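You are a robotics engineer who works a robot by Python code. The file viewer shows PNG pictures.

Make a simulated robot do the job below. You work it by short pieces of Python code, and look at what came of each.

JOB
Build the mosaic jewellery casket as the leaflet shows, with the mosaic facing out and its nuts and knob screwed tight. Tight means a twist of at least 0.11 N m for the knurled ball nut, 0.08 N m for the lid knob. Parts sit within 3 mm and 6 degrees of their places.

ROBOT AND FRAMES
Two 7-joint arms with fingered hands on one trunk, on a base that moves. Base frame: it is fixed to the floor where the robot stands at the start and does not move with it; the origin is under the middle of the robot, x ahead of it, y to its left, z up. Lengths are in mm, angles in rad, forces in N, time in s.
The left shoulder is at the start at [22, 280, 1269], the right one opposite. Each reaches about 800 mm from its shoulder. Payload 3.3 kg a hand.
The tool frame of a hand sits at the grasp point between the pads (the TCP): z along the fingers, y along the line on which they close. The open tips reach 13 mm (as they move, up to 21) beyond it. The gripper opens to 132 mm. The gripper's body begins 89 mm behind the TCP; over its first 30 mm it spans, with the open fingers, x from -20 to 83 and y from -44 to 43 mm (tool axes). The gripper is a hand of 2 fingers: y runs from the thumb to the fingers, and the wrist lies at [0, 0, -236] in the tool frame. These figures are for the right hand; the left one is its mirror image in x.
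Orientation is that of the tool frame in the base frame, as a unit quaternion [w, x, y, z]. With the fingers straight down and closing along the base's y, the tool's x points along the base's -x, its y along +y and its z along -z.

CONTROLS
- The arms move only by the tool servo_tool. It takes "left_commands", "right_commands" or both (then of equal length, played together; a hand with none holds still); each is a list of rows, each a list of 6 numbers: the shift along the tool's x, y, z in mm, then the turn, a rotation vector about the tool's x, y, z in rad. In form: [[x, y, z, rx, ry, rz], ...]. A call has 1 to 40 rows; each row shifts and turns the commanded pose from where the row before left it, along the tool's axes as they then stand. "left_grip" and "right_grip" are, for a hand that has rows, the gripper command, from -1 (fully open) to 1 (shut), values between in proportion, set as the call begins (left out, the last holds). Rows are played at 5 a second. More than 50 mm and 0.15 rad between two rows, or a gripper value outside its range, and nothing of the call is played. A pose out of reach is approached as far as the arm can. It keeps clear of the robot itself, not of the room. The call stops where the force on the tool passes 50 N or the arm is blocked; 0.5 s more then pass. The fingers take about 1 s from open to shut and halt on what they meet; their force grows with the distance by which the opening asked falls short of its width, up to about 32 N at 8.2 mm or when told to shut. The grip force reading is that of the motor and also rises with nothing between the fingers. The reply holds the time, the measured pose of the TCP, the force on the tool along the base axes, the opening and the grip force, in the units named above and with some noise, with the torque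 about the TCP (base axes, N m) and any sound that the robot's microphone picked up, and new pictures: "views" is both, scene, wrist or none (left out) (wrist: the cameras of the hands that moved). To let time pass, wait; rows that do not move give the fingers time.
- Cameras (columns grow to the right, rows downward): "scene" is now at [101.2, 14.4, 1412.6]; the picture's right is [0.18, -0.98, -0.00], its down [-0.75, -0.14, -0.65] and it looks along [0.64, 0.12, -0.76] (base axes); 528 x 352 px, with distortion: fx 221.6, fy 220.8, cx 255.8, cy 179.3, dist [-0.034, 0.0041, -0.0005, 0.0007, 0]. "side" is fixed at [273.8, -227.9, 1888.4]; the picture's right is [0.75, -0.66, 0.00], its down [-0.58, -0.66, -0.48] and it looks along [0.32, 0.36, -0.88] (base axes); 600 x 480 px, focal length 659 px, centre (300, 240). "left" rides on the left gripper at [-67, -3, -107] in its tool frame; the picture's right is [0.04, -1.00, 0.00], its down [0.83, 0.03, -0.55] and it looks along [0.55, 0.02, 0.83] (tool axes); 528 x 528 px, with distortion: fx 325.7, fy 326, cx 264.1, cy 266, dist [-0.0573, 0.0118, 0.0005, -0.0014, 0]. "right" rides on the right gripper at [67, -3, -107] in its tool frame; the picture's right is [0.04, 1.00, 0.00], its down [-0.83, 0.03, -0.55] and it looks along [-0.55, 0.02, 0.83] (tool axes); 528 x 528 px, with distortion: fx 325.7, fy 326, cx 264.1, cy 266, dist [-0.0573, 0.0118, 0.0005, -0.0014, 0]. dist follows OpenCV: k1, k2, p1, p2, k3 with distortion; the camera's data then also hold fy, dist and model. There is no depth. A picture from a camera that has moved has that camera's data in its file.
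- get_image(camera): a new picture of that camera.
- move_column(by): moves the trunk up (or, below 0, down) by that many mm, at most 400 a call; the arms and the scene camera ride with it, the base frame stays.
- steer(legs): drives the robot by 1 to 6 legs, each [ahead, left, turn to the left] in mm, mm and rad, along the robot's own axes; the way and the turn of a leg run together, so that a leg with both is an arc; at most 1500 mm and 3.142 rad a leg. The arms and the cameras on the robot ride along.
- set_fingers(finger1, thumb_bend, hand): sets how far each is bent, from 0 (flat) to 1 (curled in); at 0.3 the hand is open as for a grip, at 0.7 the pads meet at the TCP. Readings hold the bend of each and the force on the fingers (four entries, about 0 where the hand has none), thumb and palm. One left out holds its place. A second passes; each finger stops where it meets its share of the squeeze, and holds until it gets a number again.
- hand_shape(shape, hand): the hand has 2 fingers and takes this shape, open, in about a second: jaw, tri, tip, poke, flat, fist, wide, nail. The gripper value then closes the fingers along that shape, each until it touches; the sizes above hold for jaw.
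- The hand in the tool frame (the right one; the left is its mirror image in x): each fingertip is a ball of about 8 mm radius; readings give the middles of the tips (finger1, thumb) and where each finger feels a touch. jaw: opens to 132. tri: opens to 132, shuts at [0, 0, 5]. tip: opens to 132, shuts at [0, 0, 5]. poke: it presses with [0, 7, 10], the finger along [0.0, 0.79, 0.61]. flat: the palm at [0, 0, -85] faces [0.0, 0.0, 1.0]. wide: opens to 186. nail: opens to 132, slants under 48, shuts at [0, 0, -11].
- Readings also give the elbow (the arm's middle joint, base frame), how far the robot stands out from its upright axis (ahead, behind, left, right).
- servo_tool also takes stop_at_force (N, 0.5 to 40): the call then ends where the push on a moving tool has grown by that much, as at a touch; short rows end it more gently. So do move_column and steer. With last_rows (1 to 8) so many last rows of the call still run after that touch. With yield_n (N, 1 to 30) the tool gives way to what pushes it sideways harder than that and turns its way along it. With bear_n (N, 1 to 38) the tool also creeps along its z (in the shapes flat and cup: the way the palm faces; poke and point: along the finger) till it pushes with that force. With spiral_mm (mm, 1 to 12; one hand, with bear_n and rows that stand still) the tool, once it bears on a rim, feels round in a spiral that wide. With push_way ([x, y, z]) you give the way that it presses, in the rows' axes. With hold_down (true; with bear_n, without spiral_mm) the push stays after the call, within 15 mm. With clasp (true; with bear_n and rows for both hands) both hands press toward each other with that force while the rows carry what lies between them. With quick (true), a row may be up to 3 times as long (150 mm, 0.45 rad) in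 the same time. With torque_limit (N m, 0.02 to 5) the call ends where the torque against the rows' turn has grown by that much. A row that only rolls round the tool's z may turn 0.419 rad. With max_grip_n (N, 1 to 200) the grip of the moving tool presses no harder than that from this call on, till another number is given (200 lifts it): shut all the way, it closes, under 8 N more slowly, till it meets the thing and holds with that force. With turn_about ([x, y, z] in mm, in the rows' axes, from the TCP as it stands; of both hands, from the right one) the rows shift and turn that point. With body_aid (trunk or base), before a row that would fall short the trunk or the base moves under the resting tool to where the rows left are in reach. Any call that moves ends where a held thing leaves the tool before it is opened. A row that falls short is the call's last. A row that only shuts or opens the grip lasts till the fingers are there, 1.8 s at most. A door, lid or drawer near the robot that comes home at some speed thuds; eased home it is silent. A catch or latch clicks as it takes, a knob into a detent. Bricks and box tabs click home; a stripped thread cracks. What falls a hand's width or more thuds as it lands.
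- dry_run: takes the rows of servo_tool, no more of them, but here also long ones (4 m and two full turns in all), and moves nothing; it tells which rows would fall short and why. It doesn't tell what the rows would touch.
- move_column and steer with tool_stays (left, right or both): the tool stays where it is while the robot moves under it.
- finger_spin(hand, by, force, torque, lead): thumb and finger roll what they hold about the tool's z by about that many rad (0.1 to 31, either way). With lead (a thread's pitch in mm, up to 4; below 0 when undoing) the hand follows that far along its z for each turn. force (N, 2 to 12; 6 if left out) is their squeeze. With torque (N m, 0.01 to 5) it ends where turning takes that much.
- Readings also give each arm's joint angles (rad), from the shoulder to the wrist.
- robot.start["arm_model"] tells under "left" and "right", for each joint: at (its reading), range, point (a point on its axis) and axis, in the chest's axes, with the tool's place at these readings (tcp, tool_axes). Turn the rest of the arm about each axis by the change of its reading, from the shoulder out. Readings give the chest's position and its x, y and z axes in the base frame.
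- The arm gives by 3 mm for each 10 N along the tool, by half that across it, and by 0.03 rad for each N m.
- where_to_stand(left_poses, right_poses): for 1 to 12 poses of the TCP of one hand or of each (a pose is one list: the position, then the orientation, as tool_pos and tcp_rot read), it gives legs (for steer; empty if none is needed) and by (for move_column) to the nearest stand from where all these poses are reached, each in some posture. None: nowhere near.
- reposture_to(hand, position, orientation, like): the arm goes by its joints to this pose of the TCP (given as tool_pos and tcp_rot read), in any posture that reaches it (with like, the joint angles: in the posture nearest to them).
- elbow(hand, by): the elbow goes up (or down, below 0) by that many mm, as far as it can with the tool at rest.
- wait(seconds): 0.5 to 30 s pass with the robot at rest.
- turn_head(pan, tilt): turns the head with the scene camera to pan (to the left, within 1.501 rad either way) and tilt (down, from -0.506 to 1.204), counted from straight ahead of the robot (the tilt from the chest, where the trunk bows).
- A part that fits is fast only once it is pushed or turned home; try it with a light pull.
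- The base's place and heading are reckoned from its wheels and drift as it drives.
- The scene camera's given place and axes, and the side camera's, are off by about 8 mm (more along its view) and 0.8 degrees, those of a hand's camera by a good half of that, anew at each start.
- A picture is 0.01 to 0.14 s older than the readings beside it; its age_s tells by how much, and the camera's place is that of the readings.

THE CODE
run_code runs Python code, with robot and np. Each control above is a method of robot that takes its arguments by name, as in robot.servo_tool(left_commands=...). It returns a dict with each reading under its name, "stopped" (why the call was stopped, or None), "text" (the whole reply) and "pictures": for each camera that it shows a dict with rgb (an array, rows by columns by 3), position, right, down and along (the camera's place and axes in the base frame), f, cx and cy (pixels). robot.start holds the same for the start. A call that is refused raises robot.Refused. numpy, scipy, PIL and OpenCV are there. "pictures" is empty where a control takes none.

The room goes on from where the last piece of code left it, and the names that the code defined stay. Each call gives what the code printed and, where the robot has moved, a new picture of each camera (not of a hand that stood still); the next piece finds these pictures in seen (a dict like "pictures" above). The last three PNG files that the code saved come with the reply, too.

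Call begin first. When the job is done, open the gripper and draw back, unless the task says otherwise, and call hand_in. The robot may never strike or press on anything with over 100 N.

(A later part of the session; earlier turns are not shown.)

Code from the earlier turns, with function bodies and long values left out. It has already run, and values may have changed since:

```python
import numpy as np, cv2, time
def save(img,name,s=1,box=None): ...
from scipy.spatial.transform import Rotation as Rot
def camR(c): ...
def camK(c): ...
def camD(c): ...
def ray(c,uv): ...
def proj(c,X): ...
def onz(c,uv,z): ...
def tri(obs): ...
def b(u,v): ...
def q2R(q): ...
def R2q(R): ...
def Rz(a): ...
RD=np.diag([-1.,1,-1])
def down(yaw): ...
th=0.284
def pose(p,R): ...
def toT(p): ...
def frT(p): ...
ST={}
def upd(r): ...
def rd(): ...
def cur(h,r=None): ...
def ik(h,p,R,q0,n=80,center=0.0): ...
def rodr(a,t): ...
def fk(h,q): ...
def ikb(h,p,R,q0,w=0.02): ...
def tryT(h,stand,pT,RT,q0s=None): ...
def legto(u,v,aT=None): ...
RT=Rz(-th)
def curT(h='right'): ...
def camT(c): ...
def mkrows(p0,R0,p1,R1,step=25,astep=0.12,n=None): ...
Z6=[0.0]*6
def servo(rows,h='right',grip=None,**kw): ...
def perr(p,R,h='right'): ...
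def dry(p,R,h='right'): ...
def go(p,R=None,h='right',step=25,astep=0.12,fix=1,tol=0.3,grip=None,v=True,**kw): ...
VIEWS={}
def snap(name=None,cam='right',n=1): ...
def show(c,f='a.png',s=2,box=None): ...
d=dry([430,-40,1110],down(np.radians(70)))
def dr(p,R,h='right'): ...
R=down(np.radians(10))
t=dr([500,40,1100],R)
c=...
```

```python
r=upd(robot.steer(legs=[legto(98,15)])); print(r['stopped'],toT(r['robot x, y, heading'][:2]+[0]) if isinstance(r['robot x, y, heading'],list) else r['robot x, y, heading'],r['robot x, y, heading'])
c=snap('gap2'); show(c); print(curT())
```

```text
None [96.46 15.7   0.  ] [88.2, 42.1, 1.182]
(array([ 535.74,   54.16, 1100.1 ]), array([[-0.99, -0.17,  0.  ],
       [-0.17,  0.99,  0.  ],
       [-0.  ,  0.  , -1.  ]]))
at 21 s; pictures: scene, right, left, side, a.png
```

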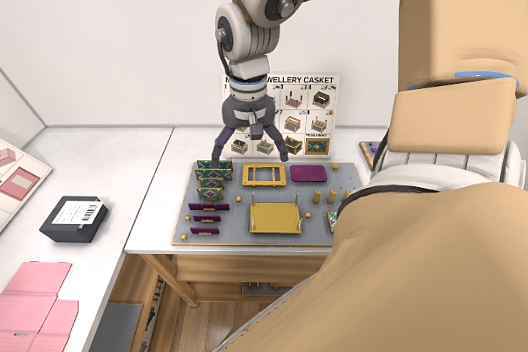

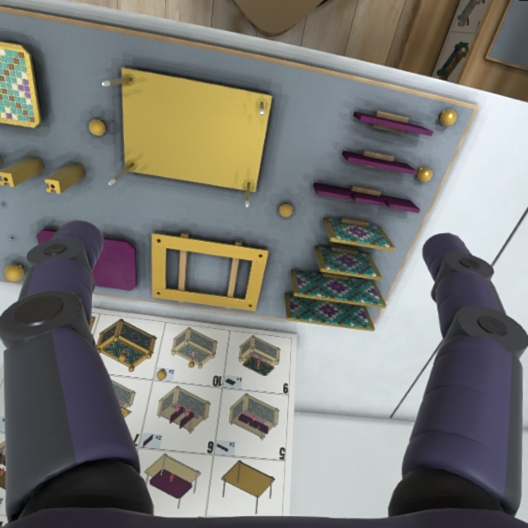

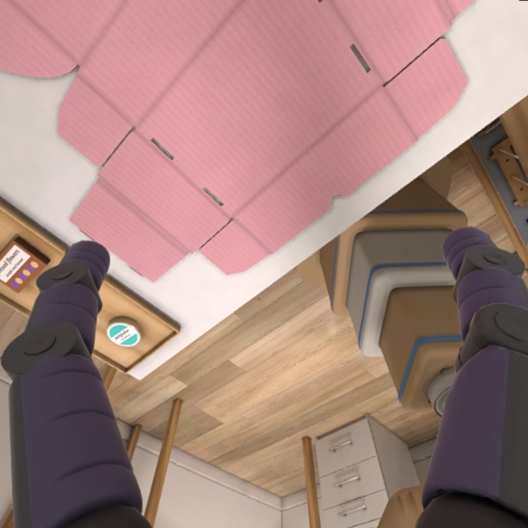

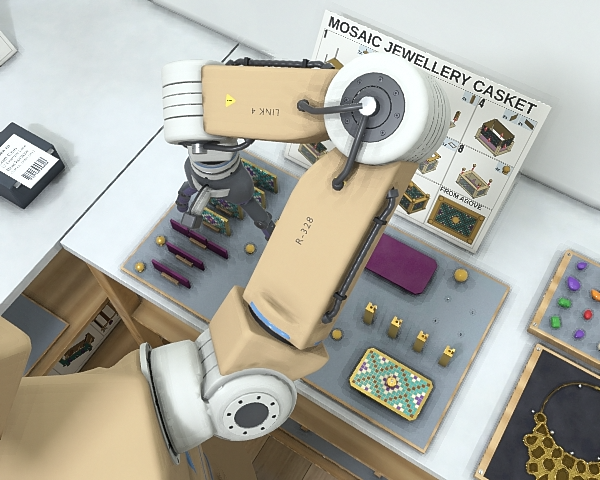

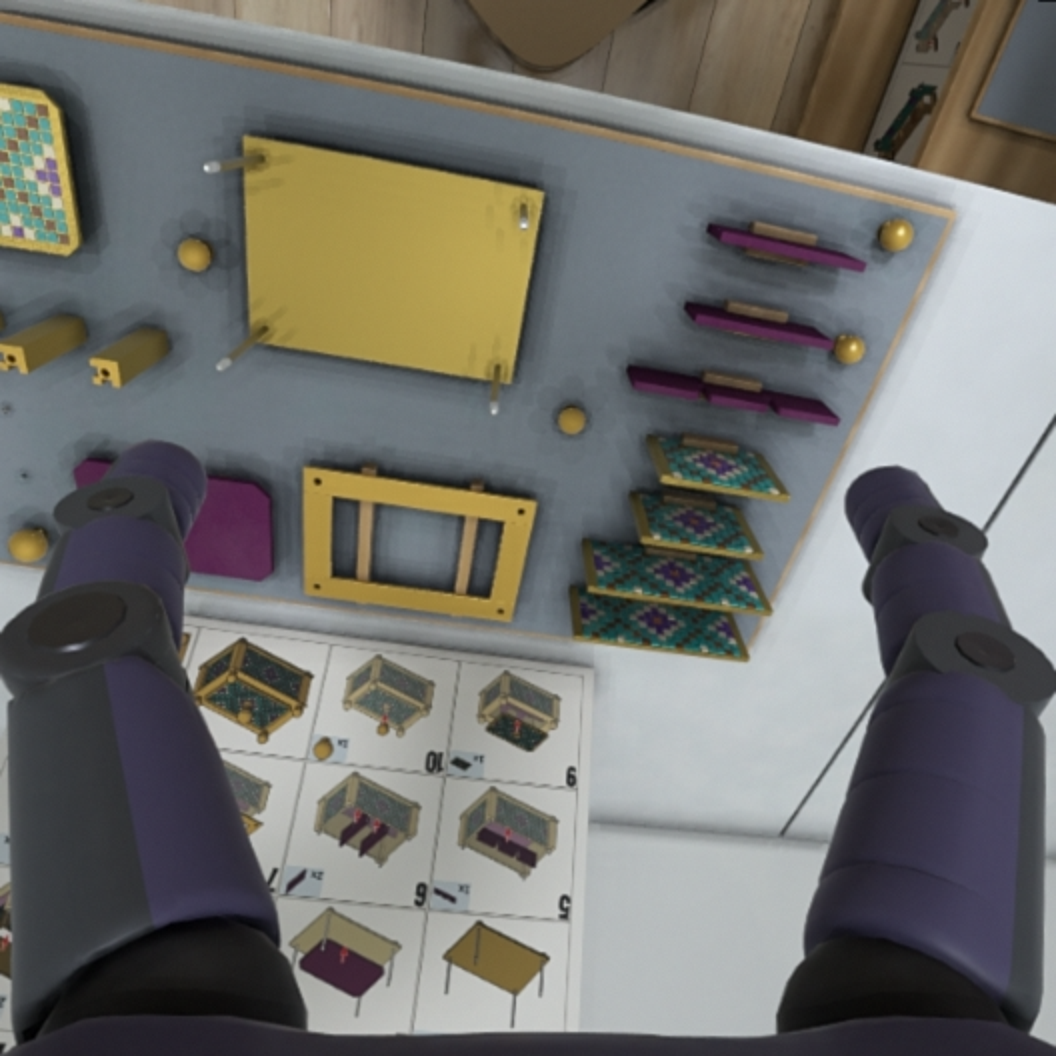

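```python
def Ry(a): return Rot.from_rotvec([0,a,0]).as_matrix()
def Rx(a): return Rot.from_rotvec([a,0,0]).as_matrix()
D=np.radians
def tilt(yaw,t): return Rz(yaw)@Ry(-t)@RD
R=tilt(0,D(28))
print(R[:,2])
def showr(c,f='a.png',s=2,box=None):
    im=np.ascontiguousarray(c['rgb'][::-1,::-1]); save(im,f,s,box)
for nm,p,f in [('lf1',[830,40,1030],'a.png'),('lf2',[830,-60,1030],'b.png'),('lf3',[830,-160,1030],'c.png')]:
    t=dr(p,R)
    if 'short' in t: break
    go(p,R,fix=0); c=snap(nm,n=3); showr(c,f,2.5,(60,60,468,528))
```

```text
[ 0.47  0.   -0.88]
every row is in reach
at [ 832.02   37.78 1028.8 ] err [-2.02  2.22  1.2 ] [-1.  1. -2.] q [-0.84  2.38  0.37  1.54 -0.9   0.02  1.54]
every row is in reach
at [ 827.87  -58.51 1027.8 ] err [ 2.13 -1.49  2.2 ] [-3.  2. -2.] q [-0.53  2.1   0.16  1.72 -0.95 -0.1   1.35]
every row is in reach
at [ 829.68 -160.09 1032.5 ] err [ 0.32  0.09 -2.5 ] [ 1. -7.  3.] q [ 0.15  1.9  -0.38  1.73 -1.03 -0.13  1.04]
at 28 s; pictures: scene, right, side, a.png, b.png, c.png
```

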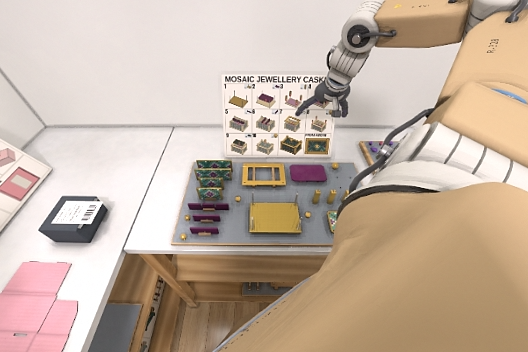

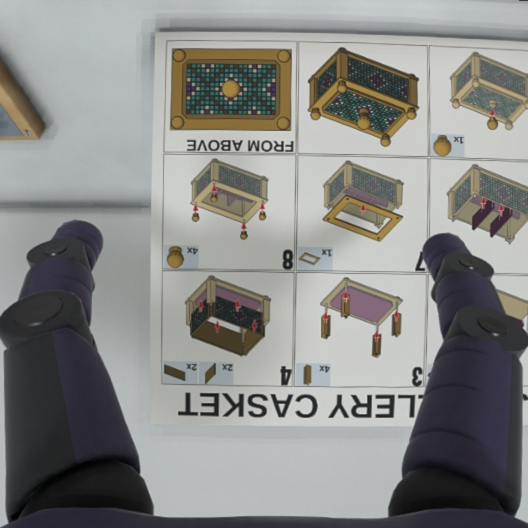

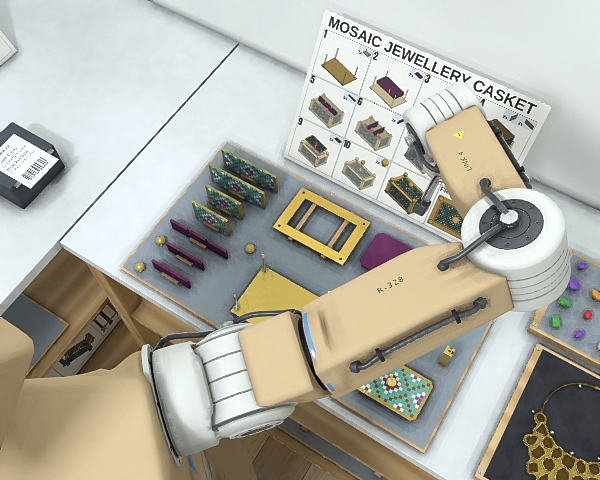

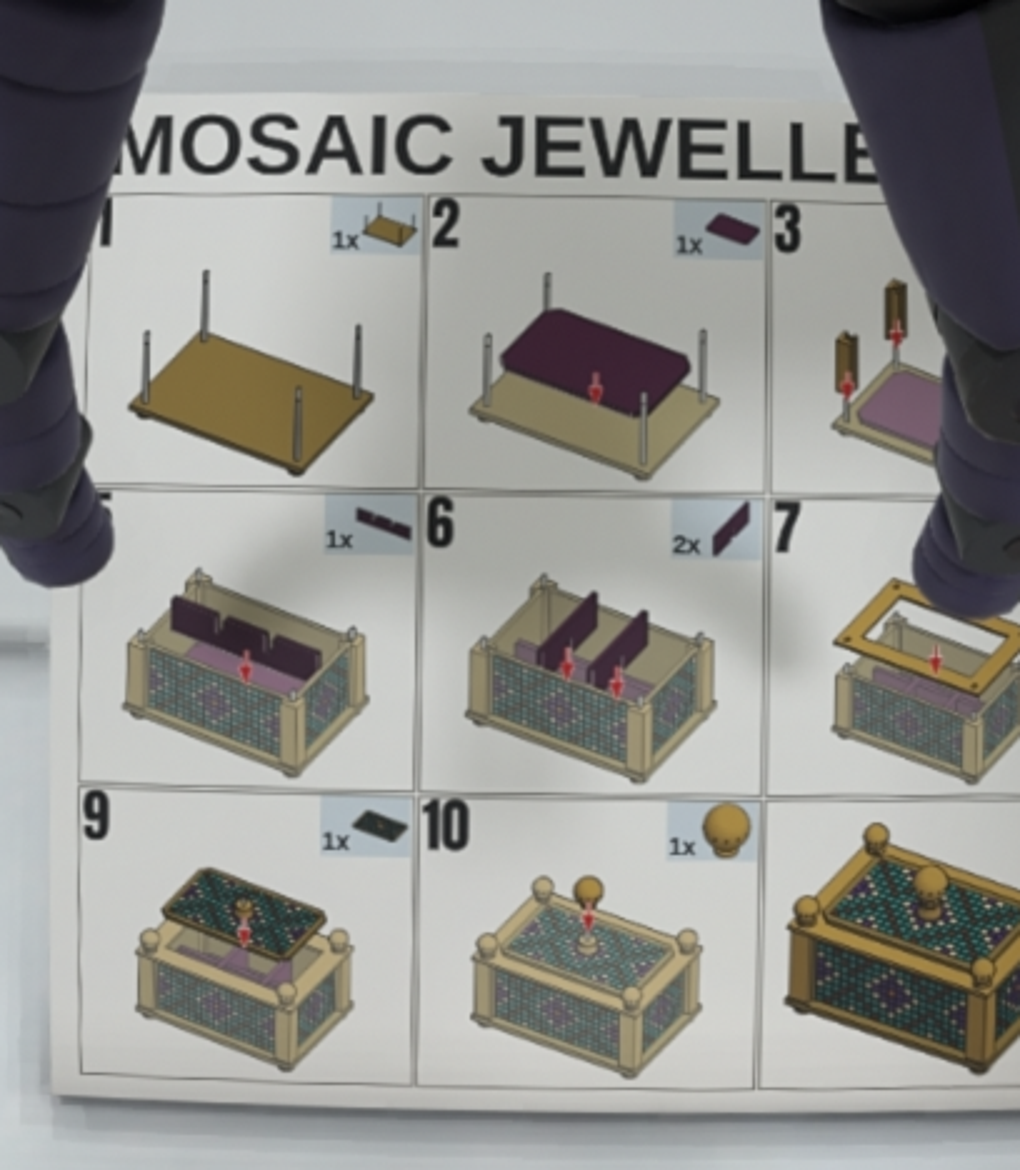

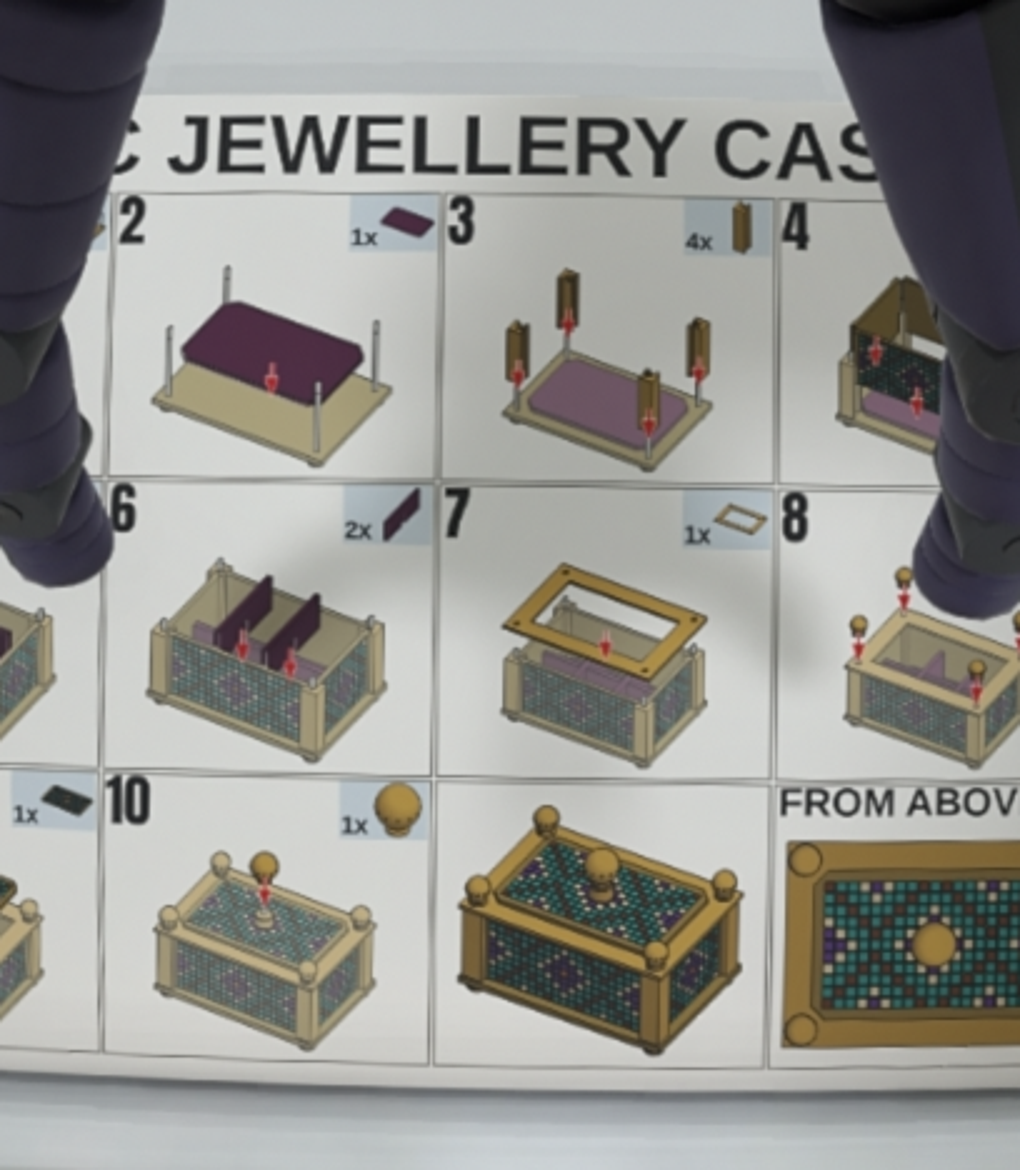

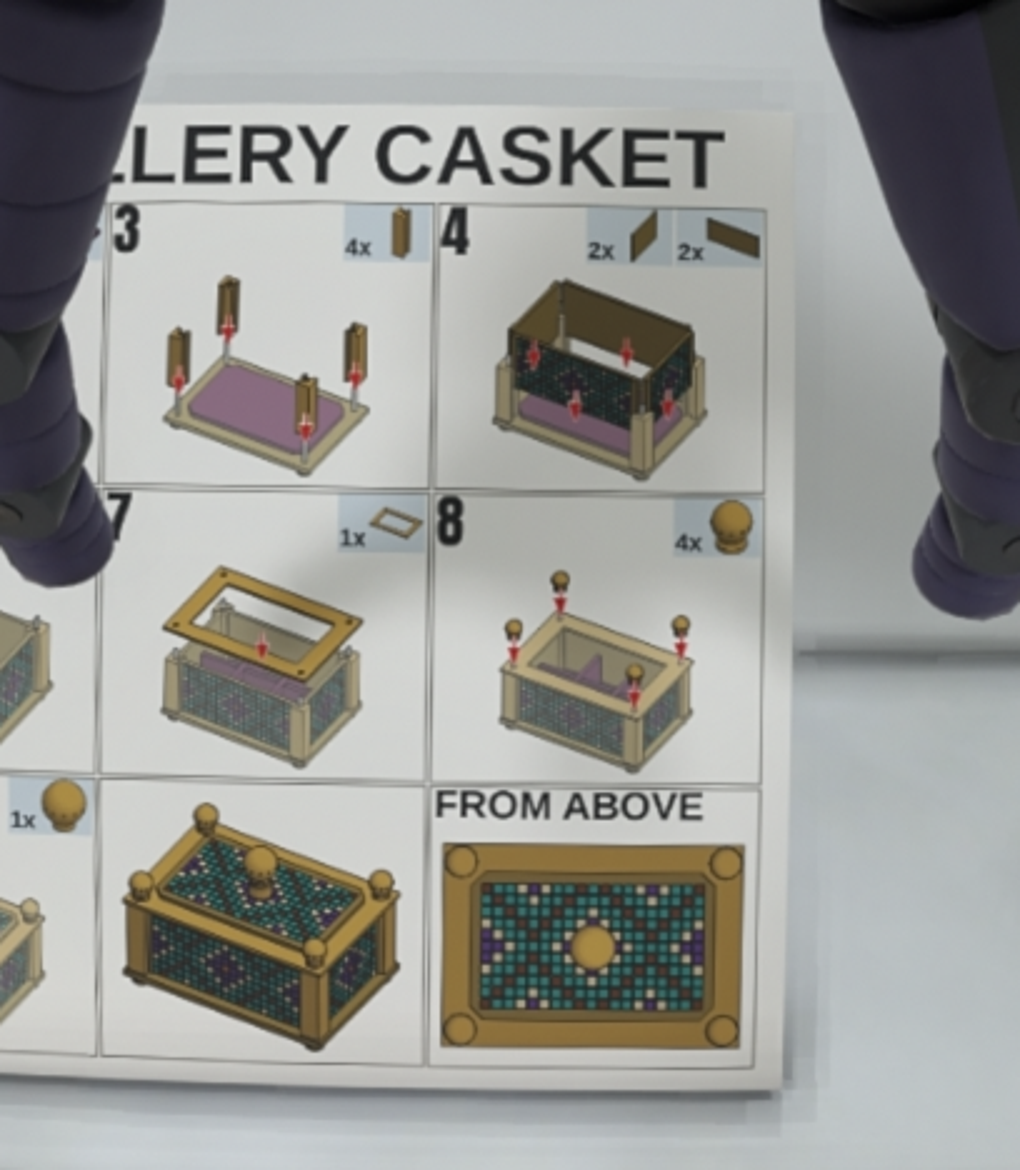

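```python
R=down(0)
dr([580,-20,980],R)
go([580,-20,980],R,fix=0)
for i in range(2): rd(); print(curT()[0],(perr([0,0,0],R)[1]*1000).round(1))
for i in range(2): servo([Z6]); print('z',curT()[0],(perr([0,0,0],R)[1]*1000).round(1))
for d in [[-.5,0,0]]*4+[[.5,0,0]]*4+[[0,.5,0]]*4+[[0,-.5,0]]*4+[[0,0,1]]*2+[[0,0,-1]]*2:
    t0=ST['t'];servo([d+[0,0,0]]); print(d,curT()[0],(perr([0,0,0],R)[1]*1000).round(1),round(ST['t']-t0,2))
rd();print(curT()[0]); print(ST['text'])
```

```text
every row is in reach
at [581.98 -20.8  979.7 ] err [-1.98  0.8   0.3 ] [5. 5. 5.] q [-0.62  2.15  0.35  2.28 -1.01  0.13  1.93]
[582.01 -20.71 979.7 ] [4.8 5.4 5. ]
[582.01 -20.71 979.7 ] [4.8 5.4 5. ]
z [581.36 -21.14 979.2 ] [4.8 5.4 5. ]
z [580.87 -20.69 978.  ] [4.8 5.4 5. ]
[-0.5, 0, 0] [581.78 -18.66 978.2 ] [4.8 5.4 5. ] 0.5
[-0.5, 0, 0] [582.01 -18.94 978.7 ] [4.8 5.4 5. ] 0.4
[-0.5, 0, 0] [583.21 -19.81 978.6 ] [4.8 5.4 5. ] 0.4
[-0.5, 0, 0] [583.28 -19.93 978.6 ] [4.8 5.4 5. ] 0.3
[0.5, 0, 0] [582.1  -18.96 979.8 ] [4.8 5.4 5. ] 0.5
[0.5, 0, 0] [581.9  -20.36 979.4 ] [4.8 5.4 5. ] 0.5
[0.5, 0, 0] [581.81 -20.34 979.3 ] [4.8 5.4 5. ] 0.3
[0.5, 0, 0] [581.81 -20.34 979.3 ] [4.8 5.4 5. ] 0.3
[0, 0.5, 0] [580.88 -18.5  979.1 ] [4.8 5.4 5. ] 0.7
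[0, 0.5, 0] [580.8  -18.79 978.9 ] [4.8 5.4 5. ] 0.3
[0, 0.5, 0] [581.09 -18.15 980.  ] [4.8 5.4 5. ] 0.5
[0, 0.5, 0] [581.09 -18.15 980.  ] [4.8 5.4 5. ] 0.3
[0, -0.5, 0] [581.09 -18.15 979.9 ] [4.8 5.4 5. ] 0.3
[0, -0.5, 0] [580.72 -17.62 979.6 ] [4.8 5.4 5. ] 0.5
[0, -0.5, 0] [579.98 -20.53 979.5 ] [4.8 5.4 5. ] 0.7
[0, -0.5, 0] [580.13 -21.1  979.9 ] [4.8 5.4 5. ] 0.4
[0, 0, 1] [580.45 -17.86 979.3 ] [4.8 5.4 5. ] 0.7
[0, 0, 1] [580.27 -20.62 976.3 ] [4.8 5.4 5. ] 0.5
[0, 0, -1] [581.42 -20.95 978.5 ] [4.8 5.4 5. ] 0.5
[0, 0, -1] [581.56 -20.47 979.  ] [4.8 5.4 5. ] 0.5
[580.79 -20.25 979.5 ]
t: 43.4
left_tool_pos: [-53.2, 589.7, 1111.0]
left_tcp_rot: [-0.002, -0.556, 0.832, 0.0]
left_force: [0.9, -0.4, -0.1]
left_mean force: [-0.07, 0.38, -0.12]
left_moment: [-0.02, 0.01, 0.0]
left_finger_gap: 131.8
left_grasp_force: 0.1
left_shape: jaw
left_bend: [0.3, 0.3]
left_finger forces: [0.0, 0.0, 0.0, 0.1, 0.1, 0.0]
left_fingertips: [[0.7, 73.4, 5.3], [0.2, -74.4, 5.0]]
left_joint angles: [2.297, 0.466, -2.368, 1.379, -1.285, 0.691, -2.388]
left_elbow: [-187.1, 410.1, 1429.8]
right_tool_pos: [563.2, 143.3, 979.5]
right_tcp_rot: [0.003, -0.139, 0.99, -0.002]
right_force: [0.4, 0.7, -0.1]
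right_mean force: [0.02, 0.23, -0.44]
right_moment: [-0.02, 0.03, 0.02]
right_finger_gap: 132.1
right_grasp_force: 0.0
right_shape: jaw
right_bend: [0.3, 0.3]
right_finger forces: [0.1, 0.1, 0.1, 0.1, 0.0, 0.0]
right_fingertips: [[0.6, 74.1, 4.8], [0.3, -74.5, 5.2]]
right_joint angles: [-0.62, 2.155, 0.358, 2.283, -1.011, 0.127, 1.936]
right_elbow: [620.6, -21.5, 1388.2]
trunk travel left (down, up): [-550.0, 211.0]
robot x, y, heading: [88.1, 42.0, 1.182]
stands out: [543.0, 293.0, 469.0, 594.0]
chest position: [90.6, 48.2, 1266.7]
chest axes: [[0.3825, 0.9238, -0.0141], [-0.9239, 0.3826, 0.0006], [0.006, 0.0128, 0.9999]]
head pan, tilt: [-0.871, 0.848]
at 43 s; pictures: scene, right, side
```

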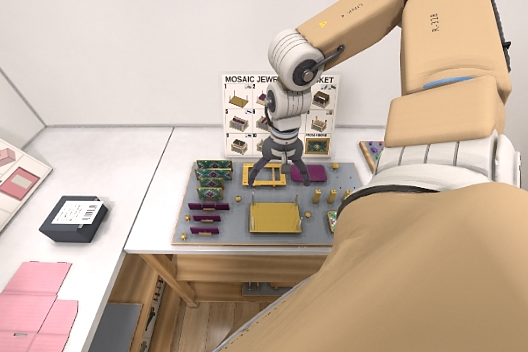

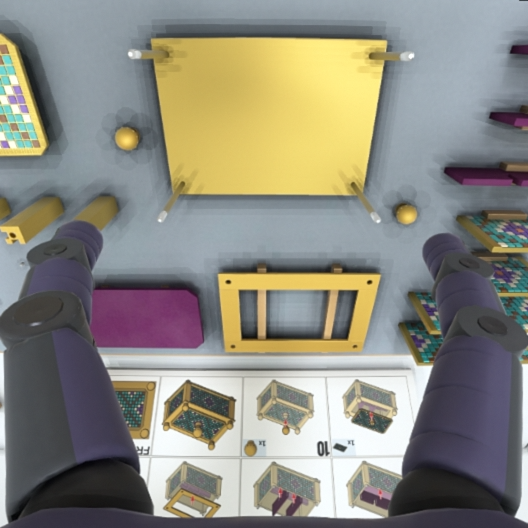

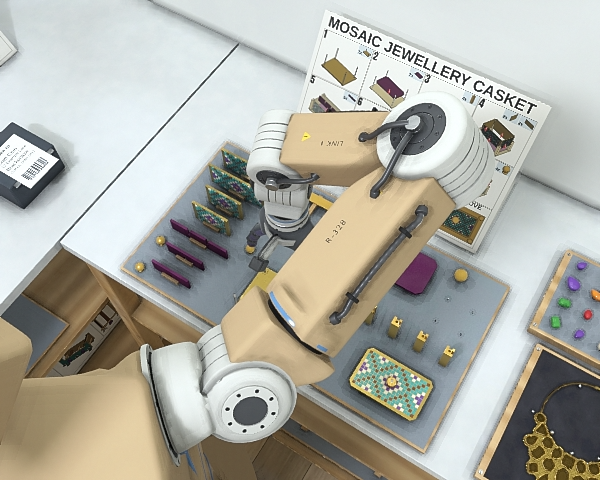

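```python
def gray(c): return cv2.cvtColor(c['rgb'],cv2.COLOR_RGB2GRAY)
c0=snap(); g0=gray(c0)
mask=np.zeros_like(g0);mask[20:215,110:420]=255
p0=cv2.goodFeaturesToTrack(g0,30,0.05,8,mask=mask)
pz=np.array([onz(c0,u.ravel(),820) for u in p0])
def shift(c):
    p1,st,_=cv2.calcOpticalFlowPyrLK(g0,gray(c),p0,None,winSize=(15,15))
    c1=dict(c0)
    pz1=np.array([onz(c0,u.ravel(),820) for u in p1])
    return -np.median(pz1-pz,0)[:2]
ref=curT()[0]
for d in [[0,0,0]]*5+[[-.5,0,0]]*4+[[.5,0,0]]*4+[[0,.5,0]]*4+[[0,-.5,0]]*4:
    servo([d+[0,0,0]]); a=curT()[0]-ref; c=snap(); print(d,'read',a,'cam',c['position']-c0['position'],'img',shift(c),np.array(ST['right_joint angles'])*1000)
```

```text
[0, 0, 0] read [0. 0. 0.] cam [0. 0. 0.] img [-0.01  0.01] [ -620.  2155.   358.  2283. -1011.   127.  1936.]
[0, 0, 0] read [0. 0. 0.] cam [0. 0. 0.] img [-0.02  0.07] [ -620.  2155.   358.  2283. -1011.   127.  1936.]
[0, 0, 0] read [0. 0. 0.] cam [0. 0. 0.] img [-0.02  0.09] [ -620.  2155.   358.  2283. -1011.   127.  1936.]
[0, 0, 0] read [-0.1   0.03  0.  ] cam [0. 0. 0.] img [-0.03 -0.02] [ -620.  2155.   358.  2283. -1011.   127.  1936.]
[0, 0, 0] read [0. 0. 0.] cam [0. 0. 0.] img [-0.02  0.03] [ -620.  2155.   358.  2283. -1011.   127.  1936.]
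[-0.5, 0, 0] read [ 0.11 -0.34  0.4 ] cam [ 0.2  -0.37  0.4 ] img [ 0.24 -0.29] [ -616.  2154.   356.  2283. -1012.   129.  1934.]
[-0.5, 0, 0] read [ 0.15 -0.56  0.4 ] cam [ 0.18 -0.47  0.5 ] img [ 0.19 -0.55] [ -616.  2154.   356.  2285. -1012.   129.  1934.]
[-0.5, 0, 0] read [ 0.18 -0.47  0.4 ] cam [ 0.18 -0.47  0.4 ] img [ 0.23 -0.41] [ -616.  2154.   356.  2283. -1012.   129.  1934.]
[-0.5, 0, 0] read [ 2.4 -0.7  0.6] cam [ 3.77 -1.    0.1 ] img [ 1.68 -0.91] [ -613.  2152.   353.  2279. -1014.   131.  1929.]
[0.5, 0, 0] read [ 2.5  -0.73  0.6 ] cam [ 3.77 -1.    0.1 ] img [ 1.72 -0.89] [ -613.  2152.   353.  2279. -1014.   131.  1929.]
[0.5, 0, 0] read [ 2.5  -0.73  0.6 ] cam [ 3.77 -1.    0.1 ] img [ 1.74 -0.99] [ -613.  2152.   353.  2279. -1014.   131.  1929.]
[0.5, 0, 0] read [-0.29  0.08 -0.6 ] cam [-0.61 -0.66  0.2 ] img [ 0.02 -0.96] [ -613.  2154.   354.  2286. -1012.   129.  1936.]
[0.5, 0, 0] read [-0.48  0.14 -0.6 ] cam [-0.58 -0.56  0.3 ] img [-0.13 -0.8 ] [ -613.  2154.   354.  2286. -1012.   129.  1936.]
[0, 0.5, 0] read [ 0.09 -0.76  1.  ] cam [ 0.23 -0.28  0.6 ] img [-0.79 -0.22] [ -614.  2155.   358.  2288. -1012.   129.  1939.]
[0, 0.5, 0] read [0.3  0.33 0.5 ] cam [ 0.37 -0.52  0.7 ] img [-0.16  0.03] [ -616.  2157.   358.  2285. -1011.   129.  1937.]
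[0, 0.5, 0] read [ 0.17  1.3  -0.2 ] cam [ 1.29  0.14 -0.9 ] img [0.02 0.64] [ -621.  2159.   358.  2283. -1009.   127.  1937.]
[0, 0.5, 0] read [ 1.14  3.21 -1.  ] cam [ 0.07  0.6  -1.3 ] img [-0.17  1.79] [ -625.  2162.   361.  2281. -1005.   127.  1939.]
[0, -0.5, 0] read [ 1.14  3.21 -1.  ] cam [ 0.04  0.51 -1.3 ] img [-0.17  1.68] [ -625.  2162.   361.  2281. -1005.   127.  1939.]
[0, -0.5, 0] read [-1.5  2.  -0.2] cam [ 0.36  0.52 -0.7 ] img [-0.87  0.98] [ -620.  2159.   360.  2286. -1009.   129.  1941.]
[0, -0.5, 0] read [-1.2  1.6 -0.7] cam [ 0.69  0.22 -1.2 ] img [-0.55  0.5 ] [ -620.  2159.   358.  2285. -1009.   127.  1939.]
[0, -0.5, 0] read [-0.34  0.62 -0.4 ] cam [ 0.27 -0.5   0.4 ] img [-0.34  0.14] [ -616.  2157.   356.  2285. -1011.   129.  1937.]
at 52 s; pictures: scene, side
```

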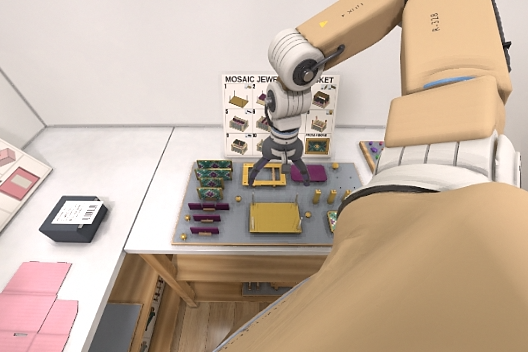

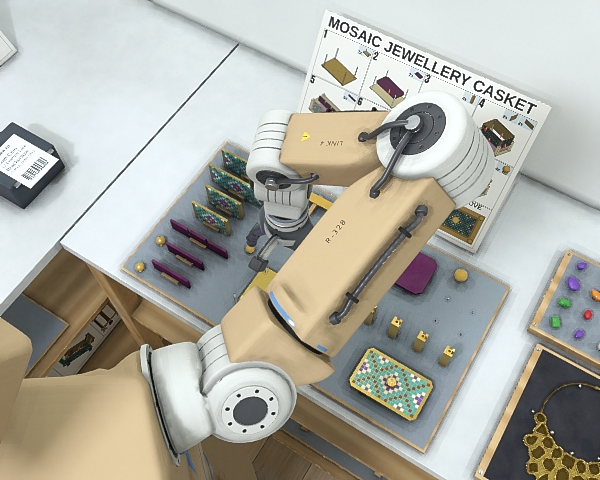

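```python
def campose(cpos,yaw,t=0):
    R=tilt(D(yaw),D(t)); return np.array(cpos,float)-R@np.array([67,-3,-107.]),R
def lookat(X,dist,yaw,t=0,off=10):
    # camera at dist from X, X seen 'off' degrees above (toward image top) the optical axis
    a=D(33.5+t-off); d=Rz(D(yaw))@np.array([np.sin(a),0,-np.cos(a)])
    return campose(np.array(X,float)-d*dist,yaw,t)
def visit(nm,p,R,n=2,zmin=905,**kw):
    tips=[p+R@np.array([0,s*82,13.]) for s in(-1,1)]
    if min(t[2] for t in tips)<zmin: print(nm,'too low',p); return None
    t=dry(p,R)['text'].split('\n')[0]
    if 'short' in t: print(nm,t[:300]); return None
    r=go(p,R,fix=0,v=False,**kw)
    if r['stopped']: return None
    rd(); c=snap(nm,n=n); print(nm,curT()[0],np.array(ST['right_joint angles'])); return c
BC=[560,-12,820]
out=[]
for i,(dist,yaw,t,off) in enumerate([(240,0,0,12),(300,-30,0,10),(250,30,10,5),(240,60,-10,8),(240,90,0,12),(300,90,15,0),(240,130,0,12),(250,180,0,12),(300,180,-10,0),(240,225,0,12)]):
    c=visit('cal%d'%i,*lookat(BC,dist,yaw,t,off))
    if c is not None: out.append(c['rgb'])
def sheet(ims,f,cols=3,s=1):
    ims=list(ims)
    while len(ims)%cols: ims.append(np.zeros_like(ims[0]))
    save(np.vstack([np.hstack(ims[i:i+cols]) for i in range(0,len(ims),cols)]),f,s)
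sheet(out[:6],'a.png');sheet(out[6:],'b.png',2)
```

```text
cal0 [539.29  -8.24 936.2 ] [-0.85  2.25  0.42  2.37 -0.88 -0.07  2.09]
cal1 [516.87  17.37 988.6 ] [-0.72  2.37  0.52  2.44 -0.91  0.11  2.81]
cal2 right hand would fall short: row 3, 4, 5, 6, 7, 8 (row 3: joint 2, 4 at its end (1 is at the shoulder); short by 9.0 mm and 0.087 rad; the last pose is in reach with the trunk moved by 100.0 mm; with body_aid the robot looks for a place from which the rows are in reach)
cal3 [549.23 -24.89 935.1 ] [-0.88  2.35  0.38  2.21 -0.87  0.15  0.98]
cal4 [557.23 -33.89 934.9 ] [-0.74  2.17  0.25  2.35 -0.85 -0.07  0.38]
cal5 [ 554.33 -144.82  934.3 ] [ 0.29  2.14 -1.22  2.4  -0.33 -0.05 -0.39]
cal6 [572.99 -29.12 936.4 ] [-0.75  2.13  0.32  2.29 -0.92 -0.02 -0.36]
cal7 [585.3  -16.56 944.6 ] [-0.74  2.21  0.3   2.23 -0.87  0.05 -1.24]
cal8 [631.19 -13.91 977.3 ] [-0.62  2.24  0.28  2.23 -0.95 -0.01 -1.23]
cal9 [579.85   2.22 937.4 ] [-0.81  2.3   0.31  2.21 -0.79  0.04 -1.95]
at 73 s; pictures: scene, right, side, a.png, b.png
```

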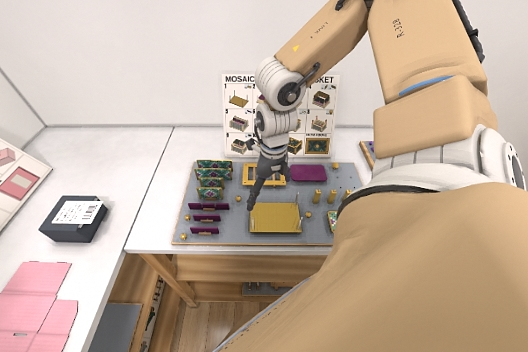

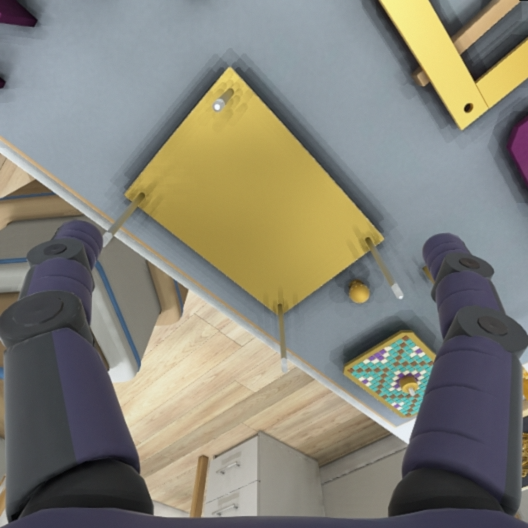

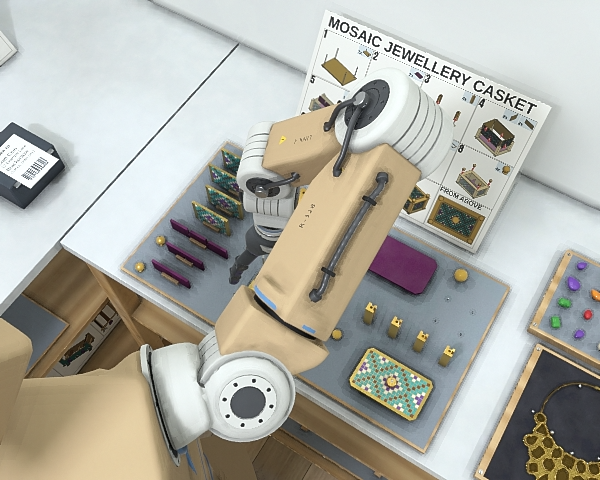

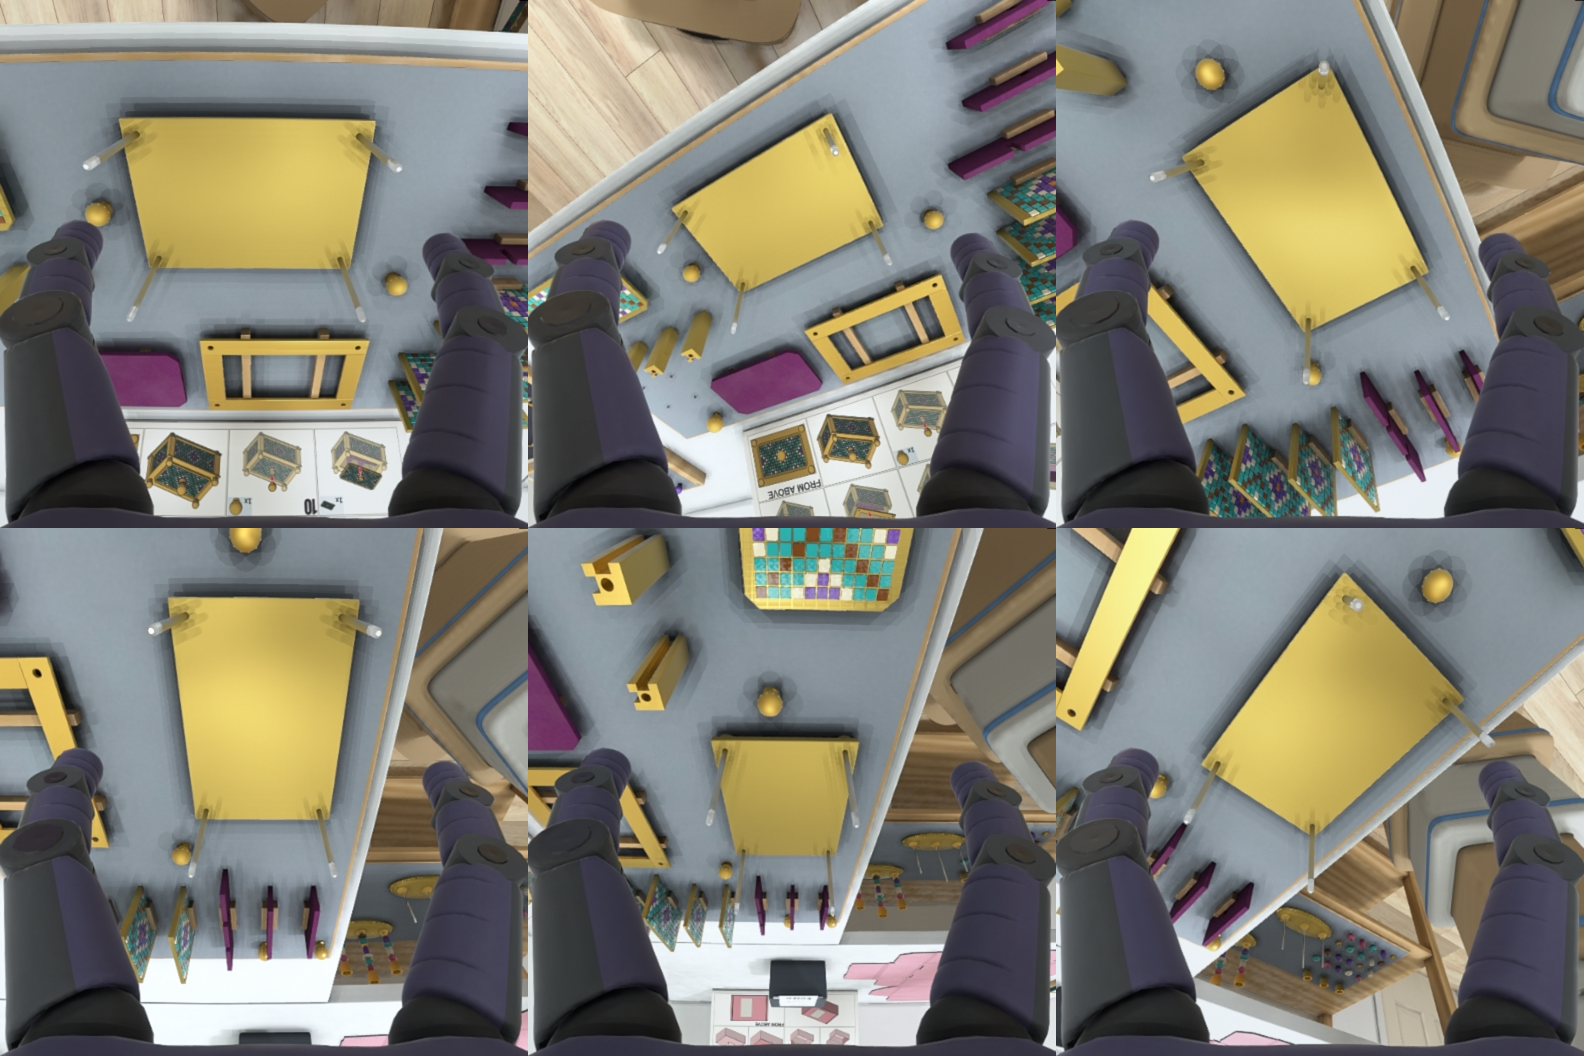

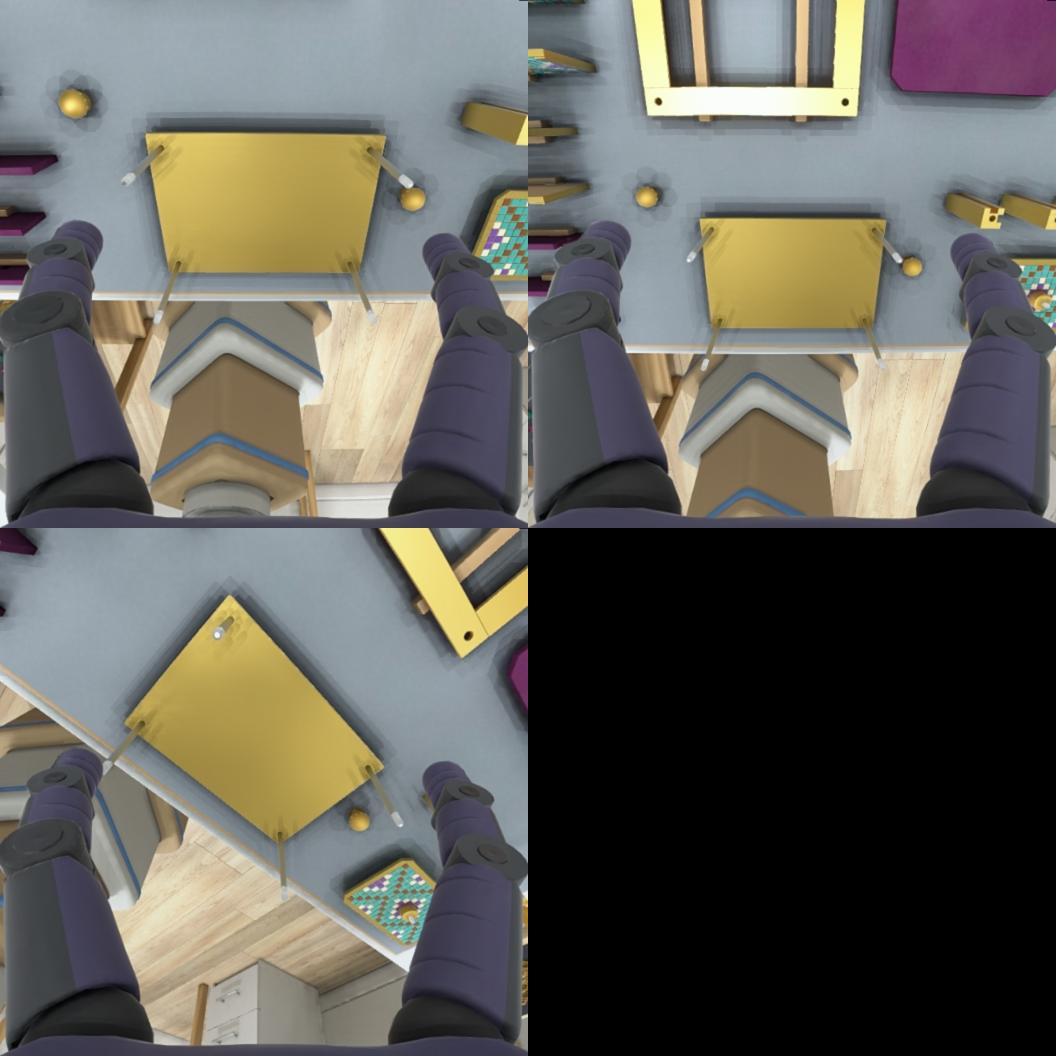

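```python
out=[]
for nm,X,dist,yaw,t,off in [('p0',[630,-190,850],190,180,0,20),('p1',[630,-230,850],200,180,15,15),('p2',[630,-270,850],170,180,-15,15),('p3',[630,-180,850],190,90,-10,20),('l0',[548,-240,820],200,90,-10,15),('l1',[548,-240,820],220,180,10,15),('k0',[750,-190,820],230,90,0,15),('pd0',[750,-120,820],220,90,-10,10),('pd1',[750,-120,820],240,0,20,15)]:
    c=visit(nm,*lookat(X,dist,yaw,t,off),zmin=895)
    if c is not None: out.append(c['rgb'])
sheet(out[:4],'a.png',2,1.5);sheet(out[4:],'b.png',3)
```

```text
p0 [ 605.43 -196.72  927.6 ] [ 0.16  2.07 -0.94  2.22 -0.68  0.01 -1.87]
p1 [ 649.52 -231.99  931.5 ] [-0.11  1.95 -0.66  1.66 -0.92  0.53 -2.2 ]
p2 too low [ 603.35 -273.    898.99]
p3 [ 624.95 -143.04  920.8 ] [-0.56  1.86  0.11  2.1  -1.21 -0.04 -0.05]
l0 too low [ 545.   -222.16  900.79]
l1 [ 567.65 -243.72  920.1 ] [ 0.09  2.11 -1.12  2.13 -0.53  0.2  -2.03]
k0 [ 748.38 -196.99  931.7 ] [-0.24  1.75 -0.17  1.44 -1.16  0.22 -0.76]
pd0 [ 749.26 -122.97  919.3 ] [-0.97  2.12  0.27  1.46 -0.99  0.31 -0.35]
pd1 [ 696.69 -116.06  928.2 ] [-0.62  1.46  0.49  2.12 -1.42 -0.48  1.35]
at 96 s; pictures: scene, right, side, a.png, b.png
```

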